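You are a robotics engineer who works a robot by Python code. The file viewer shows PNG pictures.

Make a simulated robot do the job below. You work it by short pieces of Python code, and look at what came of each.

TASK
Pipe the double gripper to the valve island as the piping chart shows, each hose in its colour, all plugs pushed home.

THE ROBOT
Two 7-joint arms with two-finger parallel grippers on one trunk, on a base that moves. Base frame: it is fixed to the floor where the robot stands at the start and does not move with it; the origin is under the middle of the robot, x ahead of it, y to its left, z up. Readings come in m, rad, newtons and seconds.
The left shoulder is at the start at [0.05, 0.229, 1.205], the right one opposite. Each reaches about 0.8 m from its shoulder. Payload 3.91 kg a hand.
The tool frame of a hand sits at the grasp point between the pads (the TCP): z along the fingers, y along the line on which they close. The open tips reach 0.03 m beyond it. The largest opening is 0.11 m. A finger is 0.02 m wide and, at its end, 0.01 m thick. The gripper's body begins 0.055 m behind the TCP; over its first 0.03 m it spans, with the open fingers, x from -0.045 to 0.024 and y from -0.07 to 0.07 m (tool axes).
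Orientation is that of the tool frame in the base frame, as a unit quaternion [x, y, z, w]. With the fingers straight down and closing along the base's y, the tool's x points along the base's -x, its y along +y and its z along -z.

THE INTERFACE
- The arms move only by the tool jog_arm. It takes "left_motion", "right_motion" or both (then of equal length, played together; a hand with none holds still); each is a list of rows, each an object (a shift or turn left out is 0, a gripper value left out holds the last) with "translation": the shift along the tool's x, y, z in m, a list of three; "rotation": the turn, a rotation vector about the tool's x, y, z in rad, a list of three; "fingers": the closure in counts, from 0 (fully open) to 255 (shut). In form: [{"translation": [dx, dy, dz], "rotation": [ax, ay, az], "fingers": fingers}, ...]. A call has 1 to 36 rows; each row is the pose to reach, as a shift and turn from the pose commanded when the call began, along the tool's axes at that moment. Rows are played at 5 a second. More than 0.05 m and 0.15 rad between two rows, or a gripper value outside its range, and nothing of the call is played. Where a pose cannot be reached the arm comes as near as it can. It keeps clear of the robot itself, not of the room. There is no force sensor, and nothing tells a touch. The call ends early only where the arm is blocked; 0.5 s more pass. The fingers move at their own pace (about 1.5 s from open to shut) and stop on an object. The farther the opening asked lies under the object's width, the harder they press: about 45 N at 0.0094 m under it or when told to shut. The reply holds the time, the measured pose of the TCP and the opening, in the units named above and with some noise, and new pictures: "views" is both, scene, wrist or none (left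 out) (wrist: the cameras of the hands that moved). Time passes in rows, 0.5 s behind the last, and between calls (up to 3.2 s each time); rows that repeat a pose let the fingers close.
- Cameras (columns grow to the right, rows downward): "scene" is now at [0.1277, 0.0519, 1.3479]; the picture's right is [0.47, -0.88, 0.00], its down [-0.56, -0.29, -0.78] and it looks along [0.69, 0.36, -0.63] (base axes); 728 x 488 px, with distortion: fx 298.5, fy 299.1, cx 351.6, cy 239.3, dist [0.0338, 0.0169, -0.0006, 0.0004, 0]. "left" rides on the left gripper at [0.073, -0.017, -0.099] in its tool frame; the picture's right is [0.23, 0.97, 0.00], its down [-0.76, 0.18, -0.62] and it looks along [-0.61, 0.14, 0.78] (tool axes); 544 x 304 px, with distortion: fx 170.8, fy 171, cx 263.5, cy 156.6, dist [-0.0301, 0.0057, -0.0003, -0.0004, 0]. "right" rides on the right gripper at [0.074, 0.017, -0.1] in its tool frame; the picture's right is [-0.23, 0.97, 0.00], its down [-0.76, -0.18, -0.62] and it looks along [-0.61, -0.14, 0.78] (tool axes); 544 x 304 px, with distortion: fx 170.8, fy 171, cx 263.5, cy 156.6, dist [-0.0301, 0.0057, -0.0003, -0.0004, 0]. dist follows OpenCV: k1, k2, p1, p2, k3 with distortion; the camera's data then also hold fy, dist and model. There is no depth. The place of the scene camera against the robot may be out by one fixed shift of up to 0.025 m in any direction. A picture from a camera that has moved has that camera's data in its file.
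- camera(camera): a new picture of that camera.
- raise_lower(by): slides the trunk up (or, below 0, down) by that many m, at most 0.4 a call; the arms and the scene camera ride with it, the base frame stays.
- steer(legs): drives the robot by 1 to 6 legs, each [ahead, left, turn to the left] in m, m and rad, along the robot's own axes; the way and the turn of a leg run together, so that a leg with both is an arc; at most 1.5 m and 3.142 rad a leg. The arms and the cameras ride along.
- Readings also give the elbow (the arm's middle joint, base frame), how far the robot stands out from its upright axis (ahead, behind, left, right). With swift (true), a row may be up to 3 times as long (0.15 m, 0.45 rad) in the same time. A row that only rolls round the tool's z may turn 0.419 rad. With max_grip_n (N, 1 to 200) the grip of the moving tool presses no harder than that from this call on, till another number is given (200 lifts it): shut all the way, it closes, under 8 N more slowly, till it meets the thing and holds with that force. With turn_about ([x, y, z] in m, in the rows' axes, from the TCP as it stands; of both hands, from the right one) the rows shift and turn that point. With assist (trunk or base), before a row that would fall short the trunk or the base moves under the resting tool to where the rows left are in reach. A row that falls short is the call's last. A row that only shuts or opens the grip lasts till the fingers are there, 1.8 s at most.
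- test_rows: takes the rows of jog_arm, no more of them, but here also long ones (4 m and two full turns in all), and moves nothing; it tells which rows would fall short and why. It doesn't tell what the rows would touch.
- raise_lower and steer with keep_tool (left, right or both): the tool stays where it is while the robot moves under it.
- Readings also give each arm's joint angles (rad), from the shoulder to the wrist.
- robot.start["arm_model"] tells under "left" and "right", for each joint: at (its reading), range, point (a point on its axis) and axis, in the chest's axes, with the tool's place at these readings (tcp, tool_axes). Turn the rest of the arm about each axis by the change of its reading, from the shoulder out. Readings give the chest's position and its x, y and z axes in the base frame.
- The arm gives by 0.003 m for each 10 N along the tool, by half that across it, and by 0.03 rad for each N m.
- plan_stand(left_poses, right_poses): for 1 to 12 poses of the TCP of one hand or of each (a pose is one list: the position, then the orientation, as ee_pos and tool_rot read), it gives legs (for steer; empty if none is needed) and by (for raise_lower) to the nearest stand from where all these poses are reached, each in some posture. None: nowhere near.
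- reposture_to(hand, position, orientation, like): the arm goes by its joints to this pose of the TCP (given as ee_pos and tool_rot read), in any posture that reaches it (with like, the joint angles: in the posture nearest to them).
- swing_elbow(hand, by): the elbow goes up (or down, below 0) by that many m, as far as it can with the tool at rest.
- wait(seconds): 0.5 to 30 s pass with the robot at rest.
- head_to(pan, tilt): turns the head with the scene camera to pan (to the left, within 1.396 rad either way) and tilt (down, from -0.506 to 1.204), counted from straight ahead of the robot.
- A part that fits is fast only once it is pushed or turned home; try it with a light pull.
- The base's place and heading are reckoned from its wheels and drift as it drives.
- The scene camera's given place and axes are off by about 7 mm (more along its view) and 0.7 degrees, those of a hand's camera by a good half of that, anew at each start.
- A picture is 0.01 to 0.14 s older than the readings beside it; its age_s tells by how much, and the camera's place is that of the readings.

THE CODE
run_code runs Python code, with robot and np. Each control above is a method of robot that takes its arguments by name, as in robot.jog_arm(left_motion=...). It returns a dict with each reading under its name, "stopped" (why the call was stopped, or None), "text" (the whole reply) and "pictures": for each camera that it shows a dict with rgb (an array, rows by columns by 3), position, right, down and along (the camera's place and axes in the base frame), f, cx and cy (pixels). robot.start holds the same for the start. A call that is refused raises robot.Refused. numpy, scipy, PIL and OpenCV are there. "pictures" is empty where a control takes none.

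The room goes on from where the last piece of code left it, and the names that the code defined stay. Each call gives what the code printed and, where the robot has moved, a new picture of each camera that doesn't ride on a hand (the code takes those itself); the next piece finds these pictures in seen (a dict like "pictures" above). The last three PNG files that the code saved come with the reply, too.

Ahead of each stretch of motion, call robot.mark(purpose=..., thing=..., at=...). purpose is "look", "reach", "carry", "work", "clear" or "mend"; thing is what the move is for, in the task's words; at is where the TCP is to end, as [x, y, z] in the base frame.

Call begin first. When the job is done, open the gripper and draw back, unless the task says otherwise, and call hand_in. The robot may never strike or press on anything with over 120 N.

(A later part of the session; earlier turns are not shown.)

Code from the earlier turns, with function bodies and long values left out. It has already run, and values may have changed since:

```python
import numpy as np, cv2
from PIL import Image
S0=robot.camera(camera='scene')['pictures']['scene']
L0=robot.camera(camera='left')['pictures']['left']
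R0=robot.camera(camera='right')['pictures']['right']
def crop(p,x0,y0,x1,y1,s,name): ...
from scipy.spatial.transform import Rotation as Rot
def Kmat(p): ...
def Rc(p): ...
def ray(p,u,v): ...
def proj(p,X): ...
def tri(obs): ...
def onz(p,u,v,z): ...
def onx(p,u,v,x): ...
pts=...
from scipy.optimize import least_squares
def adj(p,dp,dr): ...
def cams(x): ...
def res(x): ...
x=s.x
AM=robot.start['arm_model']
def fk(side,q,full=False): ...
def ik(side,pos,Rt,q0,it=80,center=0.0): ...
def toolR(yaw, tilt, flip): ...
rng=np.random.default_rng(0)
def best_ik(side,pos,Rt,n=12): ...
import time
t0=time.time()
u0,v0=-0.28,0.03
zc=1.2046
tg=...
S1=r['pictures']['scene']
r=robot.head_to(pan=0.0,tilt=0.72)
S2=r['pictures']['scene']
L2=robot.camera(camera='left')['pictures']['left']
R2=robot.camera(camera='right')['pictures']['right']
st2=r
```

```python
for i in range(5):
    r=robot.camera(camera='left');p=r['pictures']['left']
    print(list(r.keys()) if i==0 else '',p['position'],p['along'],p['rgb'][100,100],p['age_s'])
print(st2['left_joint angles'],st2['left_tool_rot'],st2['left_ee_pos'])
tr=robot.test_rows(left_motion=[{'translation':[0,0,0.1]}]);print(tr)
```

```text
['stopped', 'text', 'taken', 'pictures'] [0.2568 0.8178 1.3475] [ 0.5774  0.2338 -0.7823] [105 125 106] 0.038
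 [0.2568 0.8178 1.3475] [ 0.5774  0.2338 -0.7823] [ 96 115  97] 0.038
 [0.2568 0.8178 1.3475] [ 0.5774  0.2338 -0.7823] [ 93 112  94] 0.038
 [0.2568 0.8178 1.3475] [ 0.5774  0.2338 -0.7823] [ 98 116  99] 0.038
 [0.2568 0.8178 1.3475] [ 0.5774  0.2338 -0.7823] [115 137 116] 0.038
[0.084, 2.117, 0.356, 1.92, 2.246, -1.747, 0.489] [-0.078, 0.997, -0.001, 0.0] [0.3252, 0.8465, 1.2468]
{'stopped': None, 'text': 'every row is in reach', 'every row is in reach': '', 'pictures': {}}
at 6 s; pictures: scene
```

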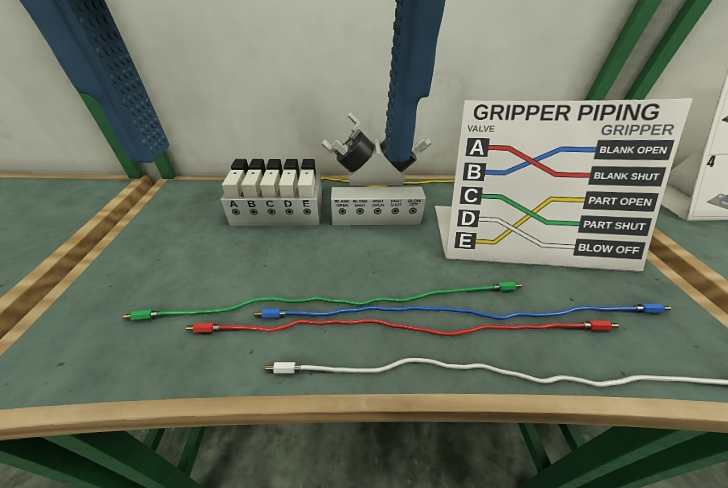

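```python
def snap(c,n=6):
    ps=[robot.camera(camera=c)['pictures'][c] for i in range(n)]
    p=dict(ps[0]);p['rgb']=np.clip(np.mean([q['rgb'].astype(float) for q in ps],0),0,255).astype(np.uint8);p['cam']=c
    return p
S2=snap('scene');L2=snap('left');R2=snap('right')
for p,c in((S0,'scene'),(S1,'scene'),(L0,'left'),(R0,'right')):p['cam']=c
def colscore(im,c):
    im=im.astype(float);r,g,b=im[...,0],im[...,1],im[...,2]
    return {'r':r-g,'b':b-r,'g':g-(r+b)/2,'w':(r+g+b)/3,'y':(r+g)/2-b}[c]
def blob(p,u,v,c,w=18,s=6,op=None):
    x0,y0=int(u-w),int(v-w);im=cv2.copyMakeBorder(p['rgb'],50,50,50,50,cv2.BORDER_REPLICATE)[y0+50:y0+50+2*w,x0+50:x0+50+2*w]
    sc=cv2.resize(colscore(im,c).astype(np.float32),None,fx=s,fy=s,interpolation=cv2.INTER_CUBIC)
    cu,cv=int((u-x0+.5)*s),int((v-y0+.5)*s)
    fg=np.median(sc[cv-s:cv+s,cu-s:cu+s]);bg=np.median(sc)
    m=(sc>(fg+bg)/2).astype(np.uint8)
    k=op or int(3*s);m=cv2.morphologyEx(m,cv2.MORPH_OPEN,cv2.getStructuringElement(cv2.MORPH_ELLIPSE,(k|1,k|1)))
    n,lab=cv2.connectedComponents(m)
    if lab[cv,cu]==0:return None
    yy,xx=np.nonzero(lab==lab[cv,cu]);return (xx.mean()+.5)/s-.5+x0,(yy.mean()+.5)/s-.5+y0
def dark(p,u,v,r=4.5):
    g=p['rgb'].astype(float)[...,2]
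    for it in range(6):
        us,vs=np.meshgrid(np.arange(-r,r+.01,.25)+u,np.arange(-r,r+.01,.25)+v)
        val=cv2.remap(g.astype(np.float32),us.astype(np.float32),vs.astype(np.float32),cv2.INTER_CUBIC)
        m=(us-u)**2+(vs-v)**2<=r*r
        bg=np.percentile(val[m],85);w=np.clip(bg-val-0.25*(bg-val[m].min()),0,None)*m
        u,v=(w*us).sum()/w.sum(),(w*vs).sum()/w.sum()
    return u,v
views={'S0':S0,'L0':L0,'R0':R0,'S1':S1,'S2':S2,'L2':L2,'R2':R2}
g0={'S2':{'gL':(140.5,315),'rL':(203,327.5),'bL':(270.5,313.5),'wL':(284,367.5),'gR':(508,286),'bR':(653,308),'rR':(601,325.5)},
'L2':{'wL':(147,51),'rL':(206.5,93),'bL':(168.5,93.5),'gL':(245,111)},
'R2':{'wL':(294,80.5),'rL':(346.5,94),'bL':(311.5,109.5),'gL':(386,94.5),'wR':(96.5,126),'rR':(149.5,138),'bR':(131,151)},
'S0':{},'L0':{},'R0':{},'S1':{}}
for k in ['wR','wL','rR','rL','bR','bL','gR','gL']:
    for p,u,v in pts[k]:
        g0[[n for n in views if views[n] is p][0]][k]=(u,v)
obs=[]
for n,d in g0.items():
    for k,(u,v) in d.items():
        b=blob(views[n],u,v,k[0],op=(27 if n[0]=='S' else 21))
        print(n,k,(u,v),None if b is None else np.round(b,2))
        if b is not None and np.hypot(b[0]-u,b[1]-v)<1.6: obs.append((n,k,*b))
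PN=['A','B','C','D','E','p1','p2','p3','p4','p5']
for k,u in zip(PN,[155,262,369,475,581,794,899,1005,1110,1216]):
    obs.append(('S2',k,*dark(S2,210+u/6-.5,105+638/6-.5)))
for k,(u,v) in zip(PN,[(172,528),(251,541),(332,555),(415,569),(498,583),(671,614),(761,628),(852,644),(945,659),(1041,675)]):
    obs.append(('S0',k,*dark(S0,200+u/7-.5,90+v/7-.5,3.3)))
for k,(u,v) in zip(PN,[(820,242),(684,273),(556,305),(433,335),(311,365)]):
    obs.append(('R0',k,*dark(R0,424+u/9-.5,120+v/9-.5,3.6)))
for k,(u,v) in zip(['p5','p4','p3'],[(830,222),(962,245),(1092,268)]):
    obs.append(('L2',k,*dark(L2,u/10-.5,130+v/10-.5,3.3)))
print([ (a,b,round(c,2),round(d,2)) for a,b,c,d in obs[-28:]])
crop(R2,230,155,370,205,10,'a.png');crop(S1,0,0,728,488,2,'b.png')
```

```text
S2 gL (140.5, 315) [140.21 314.22]
S2 rL (203, 327.5) [202.64 327.04]
S2 bL (270.5, 313.5) [270.32 312.61]
S2 wL (284, 367.5) [283.44 366.88]
S2 gR (508, 286) [507.29 285.3 ]
S2 bR (653, 308) [653.32 307.46]
S2 rR (601, 325.5) [600.57 324.72]
L2 wL (147, 51) [146.59  50.76]
L2 rL (206.5, 93) [206.2  92.7]
L2 bL (168.5, 93.5) [167.16  93.11]
L2 gL (245, 111) [244.88 110.82]
R2 wL (294, 80.5) [293.3   80.49]
R2 rL (346.5, 94) [346.22  93.67]
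R2 bL (311.5, 109.5) [309.79 109.65]
R2 gL (386, 94.5) [385.62  94.42]
R2 wR (96.5, 126) [ 96.06 125.7 ]
R2 rR (149.5, 138) [148.72 137.77]
R2 bR (131, 151) [130.31 151.29]
S0 wR (515.5, 350) [515.6 349.6]
S0 wL (189, 257) [188.24 255.84]
S0 rR (430, 290) [429.38 289.23]
S0 rL (161, 226) [160.54 225.29]
S0 bR (487.5, 290) [487.13 289.43]
S0 bL (205, 228.5) [204.37 227.69]
S0 gR (382.5, 251) [381.96 250.2 ]
S0 gL (133.5, 212) [133.4  210.84]
L0 wR (96.5, 90) [95.76 90.07]
L0 wL (327, 113) [326.54 112.71]
L0 rR (158, 121) [157.57 120.87]
L0 rL (362, 136.5) [362.26 136.32]
L0 bR (128, 129) [127.4  128.45]
L0 gR (200, 146) [198.88 145.25]
L0 gL (389.5, 146) [389.82 145.71]
R0 wR (252.5, 132) [251.83 132.04]
R0 wL (488, 54) [488.02  53.72]
R0 rR (301, 138.5) [300.62 138.04]
R0 bR (276, 155) [275.02 154.61]
R0 bL (492, 85) [490.78  84.61]
R0 gR (339, 146.5) [338.19 146.26]
[('S2', 'A', np.float64(235.33), np.float64(211.37)), ('S2', 'B', np.float64(253.4), np.float64(211.42)), ('S2', 'C', np.float64(270.99), np.float64(211.22)), ('S2', 'D', np.float64(288.85), np.float64(211.04)), ('S2', 'E', np.float64(306.8), np.float64(211.06)), ('S2', 'p1', np.float64(341.93), np.float64(210.86)), ('S2', 'p2', np.float64(359.7), np.float64(210.62)), ('S2', 'p3', np.float64(377.0), np.float64(210.64)), ('S2', 'p4', np.float64(395.01), np.float64(210.47)), ('S2', 'p5', np.float64(412.48), np.float64(210.27)), ('S0', 'A', np.float64(224.25), np.float64(165.13)), ('S0', 'B', np.float64(235.45), np.float64(167.0)), ('S0', 'C', np.float64(247.09), np.float64(168.98)), ('S0', 'D', np.float64(258.83), np.float64(171.06)), ('S0', 'E', np.float64(270.87), np.float64(172.91)), ('S0', 'p1', np.float64(295.47), np.float64(177.22)), ('S0', 'p2', np.float64(308.27), np.float64(179.27)), ('S0', 'p3', np.float64(321.16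), np.float64(181.55)), ('S0', 'p4', np.float64(334.93), np.float64(183.97)), ('S0', 'p5', np.float64(348.15), np.float64(185.97)), ('R0', 'A', np.float64(514.41), np.float64(146.47)), ('R0', 'B', np.float64(499.33), np.float64(150.0)), ('R0', 'C', np.float64(485.55), np.float64(153.63)), ('R0', 'D', np.float64(471.69), np.float64(156.97)), ('R0', 'E', np.float64(458.31), np.float64(160.31)), ('L2', 'p5', np.float64(82.66), np.float64(151.96)), ('L2', 'p4', np.float64(95.77), np.float64(154.27)), ('L2', 'p3', np.float64(108.77), np.float64(156.6))]
at 6 s; pictures: a.png, b.png
```

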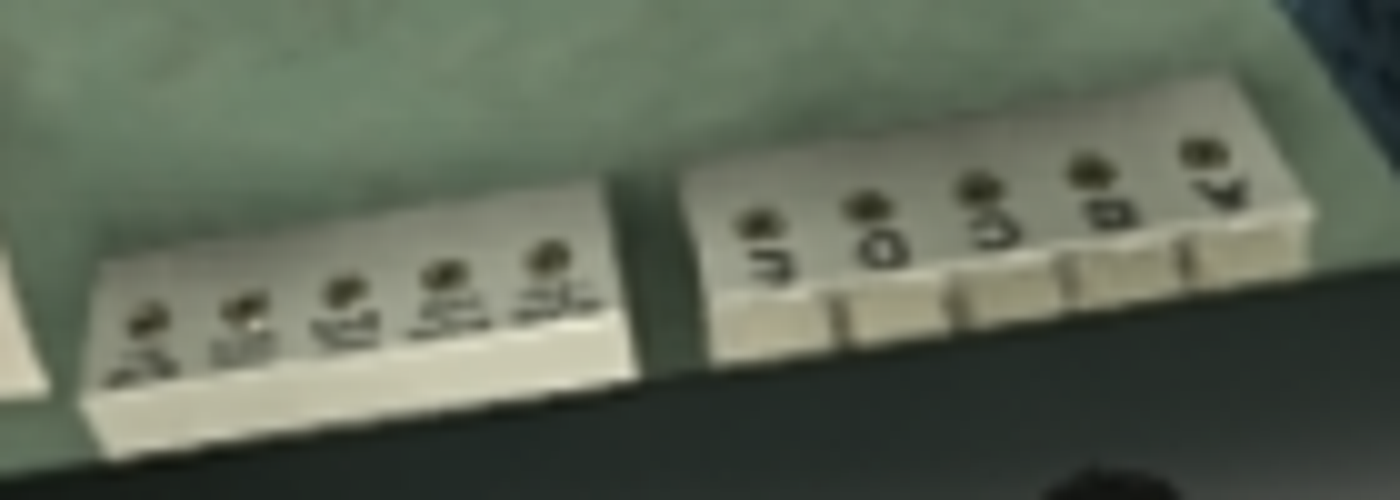

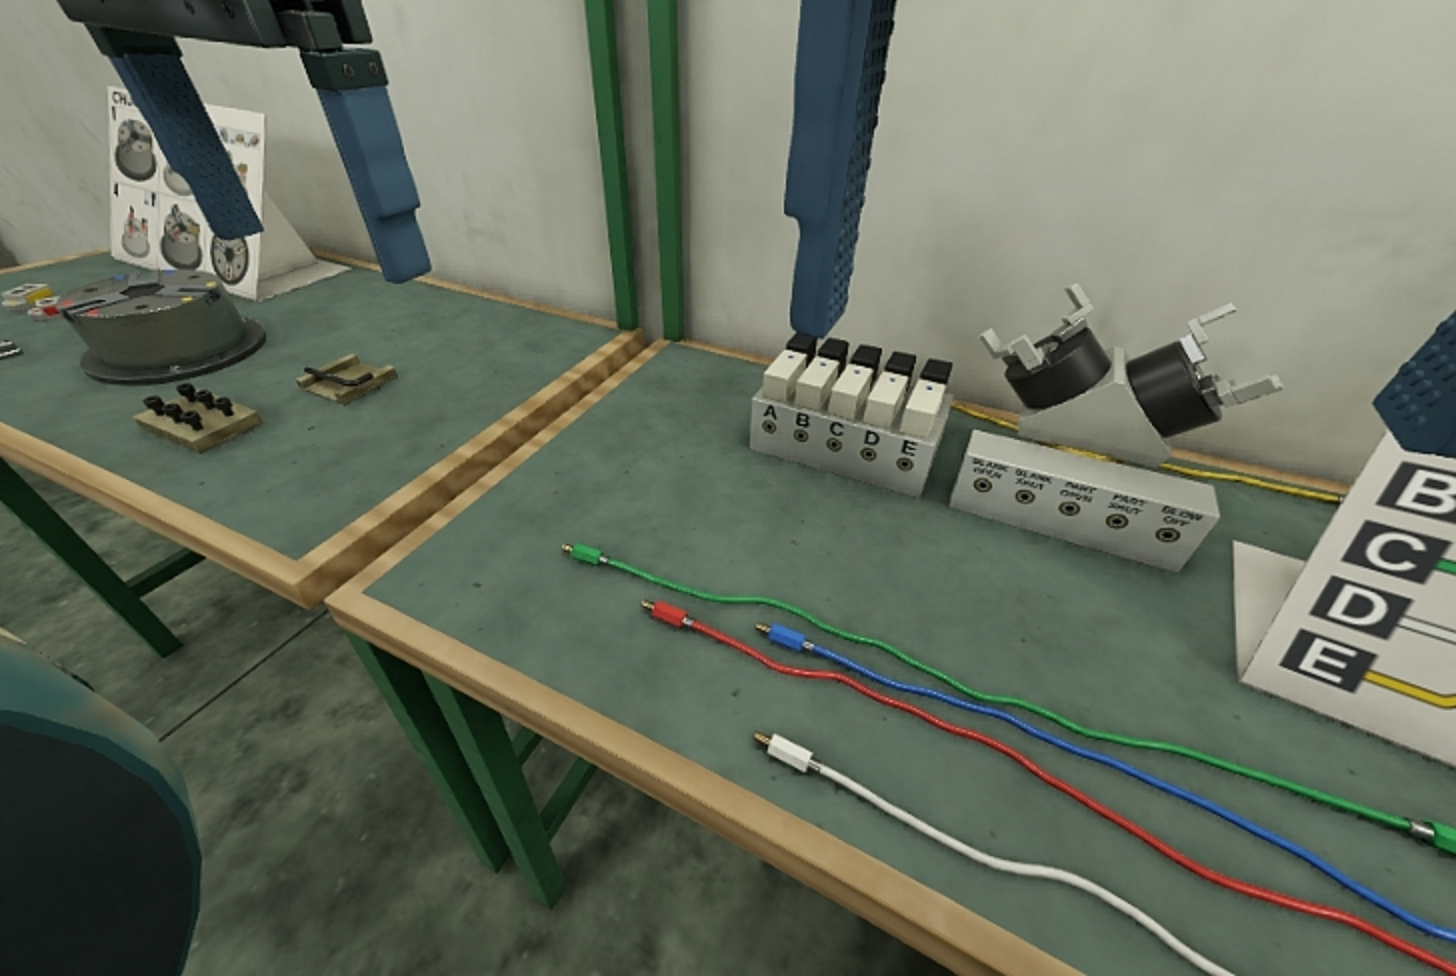

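```python
for k,(u,v) in zip(PN,[(1203,152),(1091,172),(978,188),(868,207),(759,223),(547,257),(444,274),(344,291),(244,305),(148,320)]):
    obs.append(('R2',k,*dark(R2,230+u/10-.5,155+v/10-.5,2.6)))
for k,(u,v) in zip(PN,[(768,427),(801,436),(834,444),(868,454),(905,464),(982,485),(1024,496),(1069,508),(1117,521),(1168,535)]):
    obs.append(('S1',k,*dark(S1,u/2-.5,v/2-.5,4.5 if k in'ABCDE' else 6)))
for k,(u,v) in {'gL':(586,553),'rL':(669,614),'bL':(786,637),'wL':(789,752)}.items():
    obs.append(('S1',k,*blob(S1,u/2,v/2,k[0],op=27)))
PL=['wR','wL','rR','rL','bR','bL','gR','gL']
H1=0.155;C1=np.array([0.0652,0.435,0])
def Rz(a):return Rot.from_euler('z',a).as_matrix()
def calcam(p,cal,stand0=None):
    c=cal[p['cam']];R=Rc(p);pos=np.array(p['position'],float)+R@c[:3];R=R@Rot.from_rotvec(c[3:6]).as_matrix()
    if p['cam']=='scene': pos=pos+Rz(0 if stand0 is not None else p.get('head',H1))@c[6:9]
    if stand0 is not None:
        Q=Rz(stand0[2]);pos=Q@pos+[stand0[0],stand0[1],0];R=Q@R
    q=dict(p);q['position']=pos;q['right'],q['down'],q['along']=R.T;return q
def ports(v):
    # v: xA,yA,angA,xp,yp,angp,pitch,z
    out={}
    for j,(x,y,a) in enumerate((v[0:3],v[3:6])):
        for i in range(5): out[PN[j*5+i]]=np.array([x,y,v[7]])+(2-i)*v[6]*np.array([-np.sin(a),np.cos(a),0])
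    return out
def unpack(x):
    cal={'scene':x[0:9],'left':x[9:15],'right':x[15:21]};P=ports(x[24:32])
    for i,k in enumerate(PL):P[k]=np.r_[x[33+2*i:35+2*i],x[32]]
    return cal,x[21:24],P
def res(x,verbose=False):
    cal,s0,P=unpack(x);cs={n:calcam(p,cal,s0 if n[1]=='0' else None) for n,p in views.items()};r=[]
    for n,k,u,v in obs:
        e=proj(cs[n],P[k])[0]-[u,v];r+=list(e/0.3)
        if verbose and np.hypot(*e)>0.5:print(n,k,e)
    r+=list(x[0:3]/0.005)+list(x[3:6]/0.008)+list(x[6:9]/0.012)+list(x[9:12]/0.003)+list(x[12:15]/0.005)+list(x[15:18]/0.003)+list(x[18:21]/0.005)+list(x[21:24]/0.015)
    return np.array(r)
x0=np.r_[np.zeros(24),0.717,0.69,0.15,0.76,0.47,0.15,0.038,0.935,0.896,x[19:].reshape(-1,3)[:8,:2].ravel()]
s=least_squares(res,x0,loss='soft_l1');xb=s.x;res(xb,True);print(s.cost,len(obs))
cal,s0,P=unpack(xb);print(cal,s0,xb[24:33])
sd=np.sqrt(np.diag(np.linalg.inv(s.jac.T@s.jac)));print(sd[:35])
def toW(X):return (np.array(X)-C1)@Rz(H1)
def fromW(X):return np.array(X)@Rz(H1).T+C1
for k in P:print(k,P[k],toW(P[k]))
```

```text
L0 wR [-0.0976 -0.5403]
24.949287229532075 90
{'scene': array([-0.0029,  0.0002,  0.0023,  0.0029,  0.01  ,  0.0081,  0.0055, -0.0008, -0.0168]), 'left': array([ 0.0012,  0.001 , -0.0173, -0.0012,  0.0043, -0.0058]), 'right': array([-0.0006, -0.0005,  0.0045,  0.    , -0.0097,  0.0005])} [0.0053 0.0124 0.0051] [0.7179 0.7122 0.1551 0.7537 0.48   0.1531 0.0391 0.9368 0.9063]
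[0.0012 0.0041 0.0037 0.0019 0.0036 0.0031 0.0045 0.0037 0.0076 0.0031 0.0025 0.007  0.0037 0.0032 0.0038 0.0028 0.0025 0.0067 0.0025 0.003  0.0036
 0.0023 0.0068 0.001  0.0097 0.0034 0.0066 0.0101 0.004  0.0068 0.0006 0.0101 0.0104 0.0071 0.0106]
A [0.7058 0.7896 0.9368] [0.6876 0.2514 0.9368]
B [0.7118 0.7509 0.9368] [0.6876 0.2123 0.9368]
C [0.7179 0.7122 0.9368] [0.6876 0.1732 0.9368]
D [0.7239 0.6736 0.9368] [0.6876 0.134  0.9368]
E [0.73   0.6349 0.9368] [0.6876 0.0949 0.9368]
p1 [0.7418 0.5573 0.9368] [0.6874 0.0164 0.9368]
p2 [0.7478 0.5187 0.9368] [ 0.6873 -0.0227  0.9368]
p3 [0.7537 0.48   0.9368] [ 0.6872 -0.0618  0.9368]
p4 [0.7597 0.4413 0.9368] [ 0.6872 -0.101   0.9368]
p5 [0.7657 0.4026 0.9368] [ 0.6871 -0.1401  0.9368]
wR [ 0.4808 -0.0376  0.9063] [ 0.3376 -0.5311  0.9063]
wL [0.397  0.5847 0.9063] [0.351  0.0967 0.9063]
rR [0.5385 0.1121 0.9063] [ 0.4177 -0.3921  0.9063]
rL [0.4422 0.7314 0.9063] [0.4183 0.2347 0.9063]
bR [0.5871 0.0174 0.9063] [ 0.4512 -0.4932  0.9063]
bL [0.4822 0.635  0.9063] [0.4428 0.1332 0.9063]
gR [0.5997 0.2329 0.9063] [ 0.4969 -0.2822  0.9063]
gL [0.4519 0.8425 0.9063] [0.445  0.3429 0.9063]
at 6 s; pictures: none, as the robot has not moved
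```

```python
CAMOFF={'left':np.array([0.073,-0.017,-0.099]),'right':np.array([0.074,0.017,-0.100])}
def camR_tool(side):
    # from the start pose, where the tool axes were (-x,+y,-z)
    p=L0 if side=='left' else R0
    Rt=Rot.from_quat(robot.start[side+'_tool_rot']).as_matrix()
    return Rt.T@Rc(p)
for sd_ in('left','right'):print(camR_tool(sd_).T)
def draw(p,polys,box,s,name,pts_=None):
    x0,y0,x1,y1=box
    im=cv2.resize(p['rgb'][y0:y1,x0:x1],None,fx=s,fy=s,interpolation=cv2.INTER_CUBIC).copy()
    for poly,col in polys:
        uv=(proj(p,np.array(poly))-[x0,y0]+.5)*s-.5
        if len(uv)==1: cv2.drawMarker(im,tuple(np.round(uv[0]).astype(int).tolist()),col,cv2.MARKER_CROSS,10,1)
        else: cv2.polylines(im,[np.round(uv*16).astype(np.int32)],False,col,1,cv2.LINE_AA,4)
    if name:Image.fromarray(im).save(name)
    return im
def fingerpolys(pos,Rt,op):
    out=[]
    for sg in(-1,1):
        y=sg*op/2
        out.append(([pos+Rt@np.array(a) for a in[(.01,y,-.03),(.01,y,.03),(-.01,y,.03),(-.01,y,-.03)]],(255,255,0)))
        out.append(([pos+Rt@np.array(a) for a in[(.01,y,.03),(.01,y+sg*.01,.03),(.01,y+sg*.01,0.01)]],(255,0,0)))
    return out
for side,p,nm in(('left',L2,'a.png'),('right',R2,'b.png')):
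    Rt=Rc(p)@camR_tool(side).T;pos=p['position']-Rt@CAMOFF[side]
    draw(calcam(p,cal),fingerpolys(pos,Rt,0.11),(140,90,420,200),5,nm)
```

```text
[[ 0.2244  0.9746 -0.0008]
 [-0.762   0.1749 -0.6236]
 [-0.6075  0.1406  0.7817]]
[[-0.2275  0.9738 -0.0006]
 [-0.761  -0.1782 -0.6238]
 [-0.6075 -0.1414  0.7815]]
at 6 s; pictures: a.png, b.png
```

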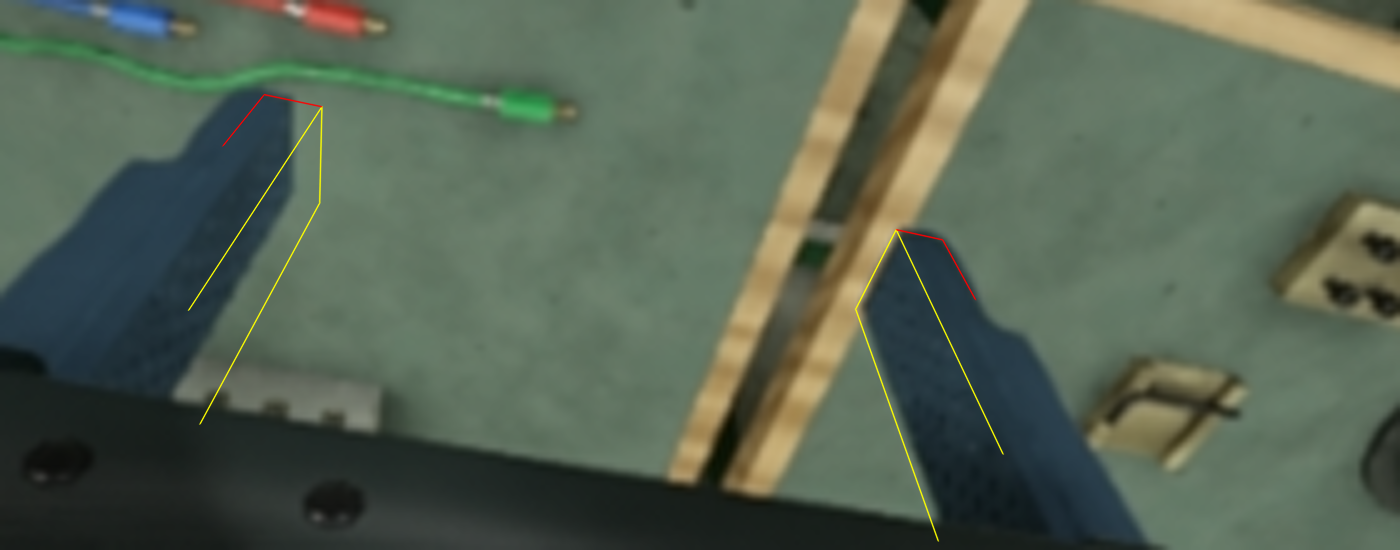

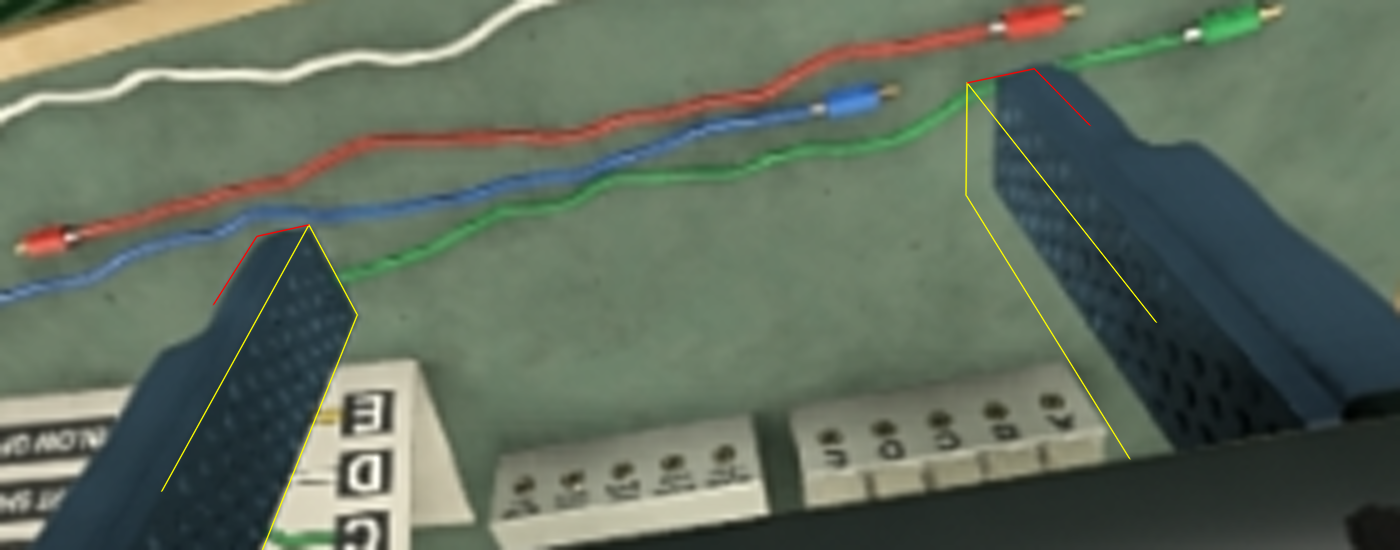

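```python
Rl=camR_tool('left');Rr=camR_tool('right')
# nominal camera axes in the tool frame (mirror-symmetric mean)
Mr=np.array([[-0.2265,0.9740,0],[-0.7613,-0.1770,-0.6237],[-0.6075,-0.1412,0.7816]]).T
U,_,Vt=np.linalg.svd(Mr);Mr=U@Vt
Ml=np.diag([1,-1,1.])@Mr@np.diag([-1,1,1.])
CAMR={'left':Ml,'right':Mr};CAMOFF={'left':np.array([0.0733,-0.017,-0.0993]),'right':np.array([0.0737,0.017,-0.1])}
def handpose(p):
    Rt=Rc(p)@CAMR[p['cam']].T;U,_,Vt=np.linalg.svd(Rt);Rt=U@Vt
    return np.array(p['position'])-Rt@CAMOFF[p['cam']],Rt
def sample(g,uv): return cv2.remap(g.astype(np.float32),uv[...,0].astype(np.float32),uv[...,1].astype(np.float32),cv2.INTER_CUBIC)
def edgepts(g,a,b,n=6,w=2.5):
    a=np.array(a,float);b=np.array(b,float);d=(b-a)/np.linalg.norm(b-a);nn=np.array([-d[1],d[0]]);out=[]
    ts=np.arange(-w,w+.01,.1)
    for f in np.linspace(0.2,0.8,n):
        c=a+f*(b-a);pr=sample(g,(c+ts[:,None]*nn)[None])[0].astype(float);gr=np.abs(np.gradient(pr));gr=np.clip(gr-0.4*gr.max(),0,None)
        out.append(c+nn*(gr*ts).sum()/gr.sum())
    return np.array(out)
def c5(u,v):return np.array([140+u/5-.5,90+v/5-.5])
FE=[] # camera, picture, edge id, points
for side,p,E in(('left',L2,{(-1,'end'):((293,100),(293,188)),(-1,'far'):((293,188),(178,385)),(1,'end'):((898,228),(862,303)),(1,'far'):((862,303),(940,515))}),
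                ('right',R2,{(-1,'end'):((309,225),(354,312)),(-1,'far'):((354,312),(262,548)),(1,'end'):((996,95),(995,190)),(1,'far'):((995,190),(1175,448))})):
    g=p['rgb'][...,1].astype(float)
    for k,(a,b) in E.items(): FE.append((side,k,edgepts(g,c5(*a),c5(*b)),0.11))
def toolcam(side,cal):
    p=dict(L2);p['cam']=side;p['position']=CAMOFF[side];p['right'],p['down'],p['along']=CAMR[side].T;return calcam(p,cal)
def linedist(p,A,B,uv):
    n=np.cross(A-p['position'],B-p['position']);n/=np.linalg.norm(n)
    return np.array([ray(p,*q)[1]@n for q in uv])*p['f']
def fres(cal,fx):
    r=[]
    for side,(sg,kind),uv,op in FE:
        y=sg*(op/2+fx[0]);c=toolcam(side,cal)
        if kind=='end':A,B=np.array([.01,y,.03+fx[1]]),np.array([-.01,y,.03+fx[1]])
        else:A,B=np.array([-.01+fx[2],y,.03]),np.array([-.01+fx[2]+fx[3],y,-.02])
        r+=list(linedist(c,A,B,uv)/0.5)
    return r+list(fx/[0.0005,0.0007,0.0005,0.001])
def res2(x,verbose=False):
    cal,s0,P=unpack(x);cs={n:calcam(p,cal,s0 if n[1]=='0' else None) for n,p in views.items()};r=[]
    for n,k,u,v in obs:
        e=proj(cs[n],P[k])[0]-[u,v];r+=list(e/0.25)
        if verbose and np.hypot(*e)>0.5:print(n,k,e)
    sg=np.array([.003,.003,.01])
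    r+=list(x[0:3]/sg/1.7)+list(x[3:6]/0.008)+list(x[6:9]/0.012)+list(x[9:12]/sg)+list(x[12:15]/0.005)+list(x[15:18]/sg)+list(x[18:21]/0.005)+list(x[21:24]/0.015)
    f=fres(cal,x[-4:])
    if verbose:print(np.round(f,1))
    return np.array(r+f)
s=least_squares(res2,np.r_[xb,np.zeros(4)]);xb2=s.x;res2(xb2,True);print(s.cost,len(obs))
cal,s0,P=unpack(xb2);print(cal,s0,xb2[24:33],xb2[-4:])
sd=np.sqrt(np.diag(np.linalg.inv(s.jac.T@s.jac)));print(sd[:35])
for k in P:print(k,P[k],toW(P[k]))
```

```text
L0 wR [-0.2295 -0.5057]
[-0.   0.2  0.4  0.4  0.4  0.3  0.4  0.4  0.  -0.1  0.3  0.2 -0.5 -0.4 -0.5 -0.6 -0.4 -0.5  0.2  0.1 -0.2 -0.4  0.1 -0.4 -0.3 -0.4 -0.3 -0.1 -0.3
 -0.4 -0.4 -0.2  0.  -0.2 -0.3  0.1  0.5  0.3  0.3  0.3  0.2  0.3  0.1 -0.1 -0.1  0.1  0.3  0.   0.7 -0.1 -0.   0.3]
39.1688832208506 90
{'scene': array([-0.0026,  0.003 ,  0.0075,  0.0028,  0.0143,  0.0116,  0.0047, -0.0035, -0.017 ]), 'left': array([ 0.0033,  0.0015, -0.0093, -0.0022,  0.0008, -0.0016]), 'right': array([-0.0021, -0.0007,  0.0099, -0.    , -0.0135,  0.0046])} [0.002  0.0039 0.005 ] [0.7314 0.7118 0.1496 0.7668 0.4745 0.1474 0.0399 0.9229 0.892 ] [ 0.0004 -0.     -0.      0.0003]
[0.0009 0.0043 0.0038 0.0015 0.0015 0.0013 0.0013 0.001  0.0058 0.0003 0.0008 0.0016 0.0023 0.0016 0.0015 0.0003 0.0007 0.0014 0.0018 0.0012 0.0014
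 0.0009 0.0015 0.0007 0.0023 0.0008 0.0042 0.0024 0.0009 0.0042 0.0002 0.0023 0.0022 0.0019 0.0021]
A [0.7195 0.7908 0.9229] [0.7014 0.2505 0.9229]
B [0.7255 0.7513 0.9229] [0.7012 0.2105 0.9229]
C [0.7314 0.7118 0.9229] [0.701  0.1706 0.9229]
D [0.7374 0.6723 0.9229] [0.7007 0.1307 0.9229]
E [0.7433 0.6328 0.9229] [0.7005 0.0907 0.9229]
p1 [0.755  0.5535 0.9229] [0.6999 0.0106 0.9229]
p2 [0.7609 0.514  0.9229] [ 0.6995 -0.0293  0.9229]
p3 [0.7668 0.4745 0.9229] [ 0.6992 -0.0693  0.9229]
p4 [0.7726 0.435  0.9229] [ 0.6989 -0.1092  0.9229]
p5 [0.7785 0.3955 0.9229] [ 0.6986 -0.1492  0.9229]
wR [ 0.4852 -0.0522  0.892 ] [ 0.3397 -0.5462  0.892 ]
wL [0.4032 0.5833 0.892 ] [0.3568 0.0944 0.892 ]
rR [0.5449 0.1002 0.892 ] [ 0.4223 -0.4048  0.892 ]
rL [0.4501 0.7327 0.892 ] [0.4263 0.2347 0.892 ]
bR [0.594  0.0033 0.892 ] [ 0.4558 -0.5082  0.892 ]
bL [0.4903 0.6342 0.892 ] [0.4508 0.1312 0.892 ]
gR [0.608  0.2232 0.892 ] [ 0.5036 -0.293   0.892 ]
gL [0.4606 0.846  0.892 ] [0.4541 0.345  0.892 ]
at 6 s; pictures: none, as the robot has not moved
```

```python
cS2=calcam(S2,cal);cS1=calcam(S1,cal);cL2=calcam(L2,cal);cR2=calcam(R2,cal);cS0=calcam(S0,cal,s0);cR0=calcam(R0,cal,s0);cL0=calcam(L0,cal,s0)
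ZT=0.885
def a6(u,v):return 210+u/6-.5,105+v/6-.5
def a7(u,v):return 200+u/7-.5,90+v/7-.5
def h2(u,v):return u/2-.5,v/2-.5
def onxW(p,u,v,xw):
    o,d=ray(p,u,v);o=toW(o);d=d@Rz(H1);return o+d*(xw-o[0])/d[0]
for n,uv in {'valveBL':a6(118,724),'valveBR':a6(655,720),'gBL':a6(735,720),'gBR':a6(1268,718),'chartBL':h2(892,517),'chartBR':h2(1286,543),'chartfootBackL':a6(1350,605),'back edge inner':a6(30,449),'back edge outer':a6(30,424),'back edge innerR':a6(1300,445),'back edge outerR':a6(1300,421),'front':h2(728,818),'frontin':h2(728,790)}.items():print(n,toW(onz(cS2,*uv,ZT)))
for n,uv in {'y1':a6(670,438),'y2':a6(830,457),'y3':a6(1170,468),'y4':a6(1330,459),'y5':a6(1460,457)}.items():print(n,toW(onz(cS2,*uv,ZT+.003)))
for n,uv in {'yR':(54.5,175),'yRtip':(47.5,173),'yRferr':(61,176),'yh':(82,179)}.items():print(n,toW(onz(cL2,*uv,0.892)))
for n,uv in {'y1':h2(953,405),'y2':h2(1018,426),'y3':h2(1165,467),'y5':h2(1338,499)}.items():print('S1',n,toW(onz(cS1,*uv,ZT+.003)))
for n,uv in {'valve TL':a6(66,566),'valveTR':a6(657,562),'gTL':a6(727,562),'gTR':a6(1296,560)}.items():print(n,onxW(cS2,*uv,0.70))
T={'valveA top front left':[(cS2,*a6(74,480)),(cS0,*a7(112,372))],'valveE top front right':[(cS2,*a6(630,482)),(cS0,*a7(515,433))],
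'solenoidE top back right':[(cS2,*a6(628,325)),(cS0,*a7(627,318))],'solenoidA top back left':[(cS2,*a6(147,325)),(cS0,*a7(253,270))],
'gblock top back right':[(cS2,*a6(1272,490)),(cS0,*a7(1140,560))],'tri front apex':[(cS2,*a6(1010,288)),(cS0,*a7(905,312))],
'tri bottom L':[(cS2,*a6(840,480)),(cS0,*a7(765,487))],'tri bottom R':[(cS2,*a6(1162,480)),(cS0,*a7(1052,520))],
'jaw top L':[(cS2,*a6(838,57)),(cS0,*a7(803,85))],'jaw left':[(cS2,*a6(680,220)),(cS0,*a7(658,212))],
'jaw right':[(cS2,*a6(1310,212)),(cS1,*h2(1278,381))],'jaw top R':[(cS0,*a7(1103,118)),(cS1,*h2(1233,307))],
'chart TL':[(cS2,*h2(930,200)),(cS0,*h2(764,192))],'chart TR':[(cS2,*h2(1386,196)),(cS0,*h2(1132,228))]}
for k,o in T.items():X,e=tri(o);print(k,toW(X),e)
```

```text
valveBL [0.6998 0.2737 0.885 ]
valveBR [0.6991 0.0662 0.885 ]
gBL [0.6986 0.0349 0.885 ]
gBR [ 0.6961 -0.1735  0.885 ]
chartBL [ 0.5832 -0.2024  0.885 ]
chartBR [ 0.5435 -0.5613  0.885 ]
chartfootBackL [ 0.7721 -0.2227  0.885 ]
back edge inner [0.91   0.3744 0.885 ]
back edge outer [0.9338 0.3819 0.885 ]
back edge innerR [ 0.9054 -0.2289  0.885 ]
back edge outerR [ 0.9283 -0.2336  0.885 ]
front [ 0.3021 -0.0197  0.885 ]
frontin [ 0.3196 -0.0206  0.885 ]
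y1 [0.9126 0.0725 0.888 ]
y2 [ 0.8937 -0.004   0.888 ]
y3 [ 0.8805 -0.1626  0.888 ]
y4 [ 0.8869 -0.2387  0.888 ]
y5 [ 0.8871 -0.2996  0.888 ]
yR [ 0.8856 -0.3464  0.892 ]
yRtip [ 0.8796 -0.3682  0.892 ]
yRferr [ 0.8857 -0.3232  0.892 ]
yh [ 0.8843 -0.2461  0.892 ]
S1 y1 [0.9116 0.0652 0.888 ]
S1 y2 [ 0.8954 -0.0168  0.888 ]
S1 y3 [ 0.8768 -0.1723  0.888 ]
S1 y5 [ 0.8886 -0.3203  0.888 ]
valve TL [0.7    0.2727 0.9573]
valveTR [0.7    0.0603 0.9573]
gTL [0.7    0.0348 0.9571]
gTR [ 0.7    -0.1736  0.9553]
valveA top front left [0.709  0.2641 0.9871] [[0.0, 0.0], [0.0, -0.0]]
valveE top front right [0.6956 0.0668 0.9933] [[0.0, -0.0], [0.0, 0.0]]
solenoidE top back right [0.8073 0.0754 0.9981] [[0.0, -0.4], [-0.0, 0.3]]
solenoidA top back left [0.8108 0.2639 0.9963] [[0.0, -0.1], [0.0, 0.1]]
gblock top back right [ 0.7483 -0.1741  0.9541] [[-0.1, 0.6], [0.2, -0.5]]
tri front apex [ 0.768  -0.0701  1.0307] [[0.1, -0.4], [-0.1, 0.3]]
tri bottom L [ 0.7591 -0.0072  0.9553] [[-0.0, 0.1], [0.0, -0.1]]
tri bottom R [ 0.7578 -0.1332  0.9572] [[0.2, -0.9], [-0.2, 0.7]]
jaw top L [ 0.8242 -0.0079  1.0936] [[0.0, -0.4], [-0.0, 0.3]]
jaw left [0.8015 0.0515 1.0445] [[0.1, -1.1], [-0.1, 0.9]]
jaw right [ 0.7891 -0.1813  1.0474] [[-0.0, 0.2], [0.1, -0.3]]
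jaw top R [ 0.823  -0.1331  1.0932] [[-0.0, 0.1], [0.0, -0.1]]
chart TL [ 0.7315 -0.2191  1.1469] [[0.0, -0.1], [-0.0, 0.1]]
chart TR [ 0.6917 -0.5758  1.1468] [[0.1, -0.2], [-0.1, 0.1]]
at 6 s; pictures: none, as the robot has not moved
```

```python
from scipy.spatial.transform import Slerp
def toolR2(yaw,tilt,roll=0):
    return Rz(yaw)@Rot.from_euler('x',roll).as_matrix()@toolR(0,tilt,0)
def track(side,q,poses,n=12):
    p,R=fk(side,q);out=[]
    for name,p1,R1 in poses:
        sl=Slerp([0,1],Rot.from_matrix([R,R1]));mm=9
        rg=np.array(AM[side]['range'])
        for f in np.linspace(0,1,n)[1:]:
            q,e=ik(side,p+f*(p1-p),sl(f).as_matrix(),q,it=30,center=0.05);mm=min(mm,np.min(np.minimum(q-rg[:,0],rg[:,1]-q)))
        p,R=p1,R1;print(side,name,np.round(q,2),'err %.4f margin %.2f'%(e,mm),'elbow',np.round(fk(side,q,True)[2][3]+[0,0,1.205],2))
    return q
th=np.radians(22);d=0.075
JOB=[('g','C','p4'),('b','B','p1'),('r','A','p2'),('w','D','p5')]
for side,S,yaw,j in(('left','L',np.pi/2,1),('right','R',-np.pi/2,2)):
    ps=[]
    for jb in JOB:
        R=toolR2(yaw,th);ps.append((jb[0]+S,toW(P[jb[0]+S])-R[:,2]*0.024-[d,0,1.205],R))
        R=toolR2(0,th,-0.38 if jb[j]=='p5' else 0);ps.append((jb[j],toW(P[jb[j]])-[0.017,0,0]-R[:,2]*0.024-[d,0,1.205],R))
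    track(side,st2[side+'_joint angles'],ps)
# wall plane sweep
def patch(p,xw,ys,zs):
    Y,Z=np.meshgrid(ys,zs);X=fromW(np.c_[np.full(Y.size,xw),Y.ravel(),Z.ravel()])
    uv=proj(p,X).reshape(Y.shape+(2,));g=sample(p['rgb'].astype(float).mean(2),uv)
    return cv2.GaussianBlur(g,(0,0),1.5)-cv2.GaussianBlur(g,(0,0),12)
for xw in np.arange(0.90,1.05,0.01):
    ys=np.arange(0.10,0.42,0.003);zs=np.arange(1.0,1.25,0.003)
    a=patch(cS0,xw,ys,zs);b=patch(cS2,xw,ys,zs)
    print(round(xw,2),round(np.corrcoef(a.ravel(),b.ravel())[0,1],3),end=' | ')
```

```text
left gL [-1.05  2.38  0.46  2.05  1.41 -1.12  2.75] err 0.0000 margin 0.11 elbow [0.26 0.44 1.3 ]
left C [-1.13  2.55  0.8   1.47  1.58 -0.75  1.07] err 0.1246 margin 0.02 elbow [0.3  0.39 1.3 ]
left bL [-1.13  2.55  0.92  1.98  1.58 -1.32  2.98] err 0.1320 margin 0.02 elbow [0.3  0.39 1.31]
left B [-1.13  2.55  0.73  1.46  1.64 -0.71  0.96] err 0.0888 margin 0.02 elbow [0.3  0.39 1.3 ]
left rL [-1.13  2.55  0.71  2.13  1.47 -1.23  2.98] err 0.0337 margin 0.02 elbow [0.3  0.39 1.3 ]
left A [-1.13  2.55  0.65  1.44  1.72 -0.65  0.84] err 0.0560 margin 0.02 elbow [0.3  0.39 1.3 ]
left wL [-1.13  2.55  1.02  2.24  1.54 -1.39  2.98] err 0.1552 margin 0.02 elbow [0.3  0.39 1.31]
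left D [-1.13  2.55  0.86  1.48  1.53 -0.8   1.16] err 0.1626 margin 0.02 elbow [0.3  0.39 1.31]
right gR [ 1.63  0.82 -2.03  1.86 -1.84  1.5  -0.47] err 0.0000 margin 0.27 elbow [ 0.28 -0.44  1.21]
right p4 [ 1.53  0.41 -1.78  1.36 -1.9   1.13 -2.07] err 0.0000 margin 0.50 elbow [ 0.34 -0.34  1.19]
right bR [ 1.32  1.41 -1.67  1.83 -2.05  1.43 -1.05] err 0.0000 margin 0.57 elbow [ 0.12 -0.53  1.19]
right p1 [ 1.49  0.07 -1.74  1.1  -1.91  1.2  -2.01] err 0.0000 margin 0.47 elbow [ 0.36 -0.23  1.18]
right rR [ 1.42  1.32 -1.81  2.12 -2.07  1.56 -0.69] err 0.0000 margin 0.39 elbow [ 0.14 -0.52  1.19]
right p2 [ 1.51  0.19 -1.76  1.21 -1.91  1.18 -2.01] err 0.0000 margin 0.40 elbow [ 0.36 -0.27  1.18]
right wR [ 1.18  1.79 -1.65  2.09 -2.12  1.28 -1.1 ] err 0.0000 margin 0.32 elbow [ 0.   -0.54  1.22]
right p5 [ 1.55  0.31 -1.86  1.3  -2.04  1.4  -2.1 ] err 0.0000 margin 0.35 elbow [ 0.35 -0.3   1.19]
0.9 0.195 | 0.91 0.167 | 0.92 0.476 | 0.93 0.62 | 0.94 0.711 | 0.95 0.721 | 0.96 0.688 | 0.97 0.631 | 0.98 0.562 | 0.99 0.496 | 1.0 0.437 | 1.01 0.394 | 1.02 0.363 | 1.03 0.339 | 1.04 0.33 | 1.05 0.323 |
at 6 s; pictures: none, as the robot has not moved
```

```python
def toolR3(yaw,tilt,flip,roll=0):
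    return Rz(yaw)@Rot.from_euler('x',roll).as_matrix()@toolR(0,tilt,flip)
d=0.075
q0=np.array(st2['left_joint angles'])
for flip,thd,seed in((1,35,[1.5,1.06,-1.83,1.87,1.21,-1.54,-0.7]),(0,22,[1.5,1.0,-1.9,1.87,-1.85,1.5,-0.6])):
    th=np.radians(thd)
    R=toolR3(np.pi/2,th,flip);ph=toW(P['gL'])-R[:,2]*0.024-[d,0,1.205]+[0,0,0.12]
    q,e=ik('left',ph,R,seed,center=0.05);print('hover',q,e)
    for f in np.linspace(0,1,7):
        p_,R_=fk('left',q0+f*(q-q0));print('   ',p_+[0,0,1.205],R_[:,2])
    ps=[]
    for jb in JOB:
        R=toolR3(np.pi/2,th,flip);ps.append((jb[0]+'L',toW(P[jb[0]+'L'])-R[:,2]*0.024-[d,0,1.205],R))
        R=toolR3(0,th,flip);ps.append((jb[1],toW(P[jb[1]])-[0.017,0,0]-R[:,2]*0.024-[d,0,1.205],R))
    track('left',q,ps)
def rows_to(p0,R0_,poses):
    return [{'translation':(R0_.T@(p-p0)).tolist(),'rotation':Rot.from_matrix(R0_.T@R).as_rotvec().tolist()} for p,R in poses]
p0,R0_=handpose(L2);th=np.radians(35)
ps=[]
for jb in JOB:
    R=toolR3(np.pi/2,th,1);ps.append((fromW(toW(P[jb[0]+'L'])-R[:,2]*0.024-[d,0,0]),Rz(H1)@R))
    R=toolR3(0,th,1);ps.append((fromW(toW(P[jb[1]])-[0.017+d,0,0]-R[:,2]*0.024),Rz(H1)@R))
print(robot.test_rows(left_motion=rows_to(p0,R0_,ps[:2]))['text'])
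```

```text
hover [ 1.7911  0.9963 -1.8894  2.1338  1.3273 -1.9435 -0.4833] 1.3806727003970702e-05
    [0.3208 0.3662 1.2479] [-0.0001 -0.0007 -1.    ]
    [0.3032 0.4227 1.1914] [-0.0337 -0.0546 -0.9979]
    [0.3005 0.4328 1.1241] [-0.0993 -0.0986 -0.9902]
    [0.3136 0.4082 1.0673] [-0.1704 -0.072  -0.9827]
    [0.3343 0.3698 1.0322] [-0.2024  0.0627 -0.9773]
    [0.3562 0.3393 1.0202] [-0.1482  0.2964 -0.9435]
    [0.3791 0.3313 1.0316] [ 0.      0.5736 -0.8192]
left gL [ 1.53  0.93 -1.99  2.03  1.09 -1.74 -0.39] err 0.0000 margin 0.11 elbow [0.25 0.47 1.19]
left C [ 1.42  0.65 -1.7   1.6   0.87 -1.06 -1.96] err 0.0000 margin 0.29 elbow [0.31 0.4  1.16]
left bL [ 1.52  0.24 -1.96  1.77  1.43 -1.8  -0.01] err 0.0000 margin 0.16 elbow [0.35 0.29 1.18]
left B [ 1.49  0.74 -1.79  1.62  0.92 -0.97 -1.99] err 0.0000 margin 0.27 elbow [0.29 0.42 1.18]
left rL [ 1.47  0.61 -1.94  2.05  1.25 -1.84 -0.07] err 0.0000 margin 0.14 elbow [0.31 0.39 1.17]
left A [ 1.45  0.83 -1.74  1.62  0.94 -0.94 -2.1 ] err 0.0000 margin 0.23 elbow [0.27 0.45 1.18]
left wL [ 1.53  0.09 -2.01  1.96  1.56 -1.76  0.34] err 0.0000 margin 0.11 elbow [0.36 0.24 1.18]
left D [ 1.53  0.53 -1.85  1.57  0.91 -1.03 -1.83] err 0.0000 margin 0.29 elbow [0.33 0.37 1.19]
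hover [ 1.8064  1.1342 -1.8241  2.1284 -1.724   1.8036 -0.6081] 1.0173528903087143e-05
    [0.3208 0.3662 1.2479] [-0.0001 -0.0007 -1.    ]
    [0.4334 0.4668 1.2526] [ 0.6688  0.1915 -0.7184]
    [0.4976 0.4749 1.3001] [ 0.9831  0.1093 -0.1471]
    [0.501  0.3546 1.3079] [ 0.8853 -0.4293  0.1786]
    [0.436  0.2143 1.2135] [ 0.4036 -0.9057 -0.1297]
    [0.3698 0.2095 1.0672] [-0.0351 -0.5941 -0.8036]
    [0.3791 0.336  1.0342] [ 0.      0.3746 -0.9272]
left gL [ 1.48  1.09 -1.86  2.05 -1.99  1.59 -0.54] err 0.0000 margin 0.23 elbow [0.21 0.49 1.18]
left C [ 1.51  0.57 -1.74  1.42 -1.91  1.12 -2.18] err 0.0000 margin 0.43 elbow [0.32 0.38 1.18]
left bL [ 1.55  0.4  -1.92  1.9  -1.73  1.62 -0.04] err 0.0000 margin 0.39 elbow [0.34 0.33 1.19]
left B [ 1.54  0.65 -1.79  1.43 -1.87  1.07 -2.25] err 0.0000 margin 0.43 elbow [0.31 0.4  1.19]
left rL [ 1.49  0.78 -1.9   2.13 -1.89  1.66 -0.17] err 0.0000 margin 0.35 elbow [0.28 0.43 1.18]
left A [ 1.51  0.74 -1.75  1.43 -1.86  1.07 -2.34] err 0.0000 margin 0.38 elbow [0.29 0.42 1.19]
left wL [ 1.54  0.26 -1.95  2.11 -1.69  1.62  0.31] err 0.0000 margin 0.35 elbow [0.35 0.29 1.19]
left D [ 1.56  0.46 -1.83  1.38 -1.87  1.09 -2.1 ] err 0.0000 margin 0.42 elbow [0.34 0.35 1.2 ]
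left hand would fall short: row 2 (row 2: joint 1, 2 at its end (1 is at the shoulder); short by 0.233 m and 4.067 rad; another posture of the arm reaches the last pose; with assist the robot looks for a place from which the rows are in reach)
at 6 s; pictures: scene
```

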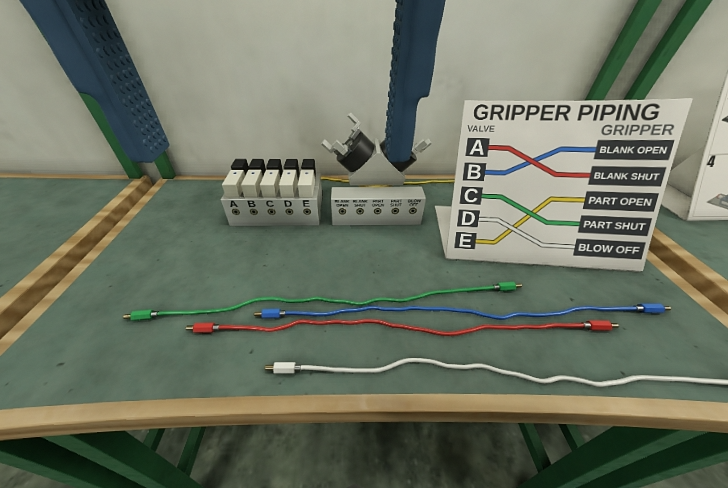

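```python
from scipy.interpolate import CubicSpline, PchipInterpolator
from scipy.spatial.transform import RotationSpline
HB=0.149   # bench heading in the base frame
TH={'left':np.radians(32),'right':np.radians(22)};FL={'left':1,'right':0}
def TR(side,yaw,roll=0,tilt=None): return toolR3(yaw,TH[side] if tilt is None else tilt,FL[side],roll)
cmd={};grip={'left':0,'right':0};log=[]
def counts(w): return int(round(255*(1-w/0.11)))
def meas(r,side): return np.array(r[side+'_ee_pos']),Rot.from_quat(r[side+'_tool_rot']).as_matrix()
def dense(start,wps,m=400):
    ps=np.array([start[0]]+[w[0] for w in wps]);Rs=Rot.from_matrix([start[1]]+[w[1] for w in wps])
    seg=np.maximum(np.linalg.norm(np.diff(ps,axis=0),axis=1),(Rs[:-1].inv()*Rs[1:]).magnitude()/3)+1e-6
    t=np.r_[0,np.cumsum(seg)];tt=np.linspace(0,t[-1],m)
    pp=PchipInterpolator(t,ps)(tt)
    rv=(Rs[0].inv()*Rs).as_rotvec();RR=Rs[0]*Rot.from_rotvec(PchipInterpolator(t,rv)(tt))
    ds=np.maximum(np.linalg.norm(np.diff(pp,axis=0),axis=1),(RR[:-1].inv()*RR[1:]).magnitude()/3)+1e-12
    return pp,RR,np.r_[0,np.cumsum(ds)]
def profile(n):
    k=np.arange(n)+.5;a=min(3,max(1,n/3));v=np.minimum(1,np.minimum((k+.3)/a,(n-k)/a));return np.cumsum(v)/v.sum()
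def plan(paths,step=0.04,nmin=2,fingers=None,hold=0):
    D={s_:dense(cmd[s_],w) for s_,w in paths.items()};n=nmin
    while max(d_[2][-1] for d_ in D.values())*np.diff(np.r_[0,profile(n)]).max()>step:n+=1
    out={};ends={}
    for s_,(pp,RR,sl) in D.items():
        f=profile(n)*sl[-1];poses=list(zip(np.array([np.interp(f,sl,pp[:,i]) for i in range(3)]).T,Slerp(sl,RR)(np.clip(f,0,sl[-1])).as_matrix()))
        poses+=[poses[-1]]*hold
        rows=rows_to(*cmd[s_],poses)
        fg=(fingers or {}).get(s_)
        if fg is not None:
            fr,val=fg if isinstance(fg,tuple) else (0,fg)
            for i,row in enumerate(rows):
                if i>=fr*n:row['fingers']=val
        out[s_+'_motion']=rows;ends[s_]=poses[-1]
    return out,ends
def go(paths,step=0.04,nmin=2,fingers=None,hold=0,test=True,**kw):
    global last
    rows,ends=plan(paths,step,nmin,fingers,hold)
    if test:
        t_=robot.test_rows(**rows)['text']
        if 'every row is in reach' not in t_: raise RuntimeError(t_)
    r=robot.jog_arm(**rows,**kw);last=r;cmd.update(ends);report(r,list(paths));return r
def report(r,sides):
    print('t',r['t'],'stopped',r['stopped'],'chest z',r['chest position'][2])
    for s_ in sides:
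        p,R=meas(r,s_);print(' ',s_,'pos',p,'err mm',np.round((p-cmd[s_][0])*1000,1),'rot err',np.round(Rot.from_matrix(R@cmd[s_][1].T).as_rotvec(),3),'open',r[s_+'_opening'],'q',np.round(r[s_+'_joint angles'],2))
def mark(purpose,thing,at): robot.mark(purpose=purpose,thing=thing,at=[round(float(a),4) for a in at])
Rg={'left':TR('left',HB+np.pi/2),'right':TR('right',HB-np.pi/2)}
hv={s_:P['g'+s_[0].upper()]-Rg[s_][:,2]*0.026+[0,0,0.10] for s_ in Rg}
mark('reach','green hose',hv['left'])
r=robot.steer(legs=[[0.075,0,0]]);print(r['text']);S3=snap('scene');st3=r
L3=snap('left');R3=snap('right')
r=robot.reposture_to(hand='left',position=hv['left'].tolist(),orientation=Rot.from_matrix(Rg['left']).as_quat().tolist(),like=[1.72,1.0,-1.92,2.1,1.3,-1.87,-0.48])
cmd['left']=(hv['left'],Rg['left']);cmd['right']=handpose(R3);report(r,['left','right'])
mark('reach','green hose',hv['right'])
r=go({'right':[(hv['right'],Rg['right'])]},fingers={'right':counts(0.034)})
L4=snap('left');R4=snap('right');S4=snap('scene')
crop(L4,0,0,544,304,2,'a.png');crop(R4,0,0,544,304,2,'b.png');crop(S4,0,0,728,488,2,'c.png')
```

```text
t: 7.2
left_ee_pos: [0.4026, 0.8577, 1.2482]
left_tool_rot: [-0.077, 0.997, -0.001, 0.0]
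left_opening: 0.1099
left_joint angles: [0.084, 2.117, 0.356, 1.92, 2.246, -1.747, 0.489]
left_elbow: [0.1197, 0.9417, 1.3726]
right_ee_pos: [0.4173, 0.5257, 1.2831]
right_tool_rot: [-0.077, 0.997, 0.0, 0.001]
right_opening: 0.1099
right_joint angles: [2.169, 0.131, -1.292, 1.644, -0.929, 1.829, -1.456]
right_elbow: [0.4781, 0.2451, 1.3838]
trunk travel left (down, up): [-0.425, 0.078]
robot x, y, heading: [0.1402, 0.4473, 0.15]
stands out: [0.367, 0.295, 0.564, 0.307]
chest position: [0.1403, 0.4467, 1.2048]
chest axes: [[0.9881, 0.1536, 0.0005], [-0.1536, 0.9881, 0.0], [-0.0005, -0.0001, 1.0]]
head pan, tilt: [0.0, 0.721]
t 11.6 stopped None chest z 1.2027
  left pos [0.4629 0.8315 1.013 ] err mm [ 0.3 -0.9 -1. ] rot err [ 0.002 -0.001 -0.001] open 0.1099 q [ 1.82  1.01 -1.97  2.14  1.33 -1.85 -0.48]
  right pos [0.4187 0.5271 1.2837] err mm [1.8 0.8 0.1] rot err [-0.002 -0.001  0.   ] open 0.1099 q [ 2.17  0.13 -1.29  1.64 -0.93  1.84 -1.46]
t 15.4 stopped None chest z 1.206
  right pos [0.6084 0.2325 1.0153] err mm [ 1.8 -0.4 -0.8] rot err [-0.003 -0.001  0.001] open 0.034 q [ 1.94  0.83 -2.09  1.93 -1.61  1.6  -0.52]
at 15 s; pictures: scene, a.png, b.png, c.png
```

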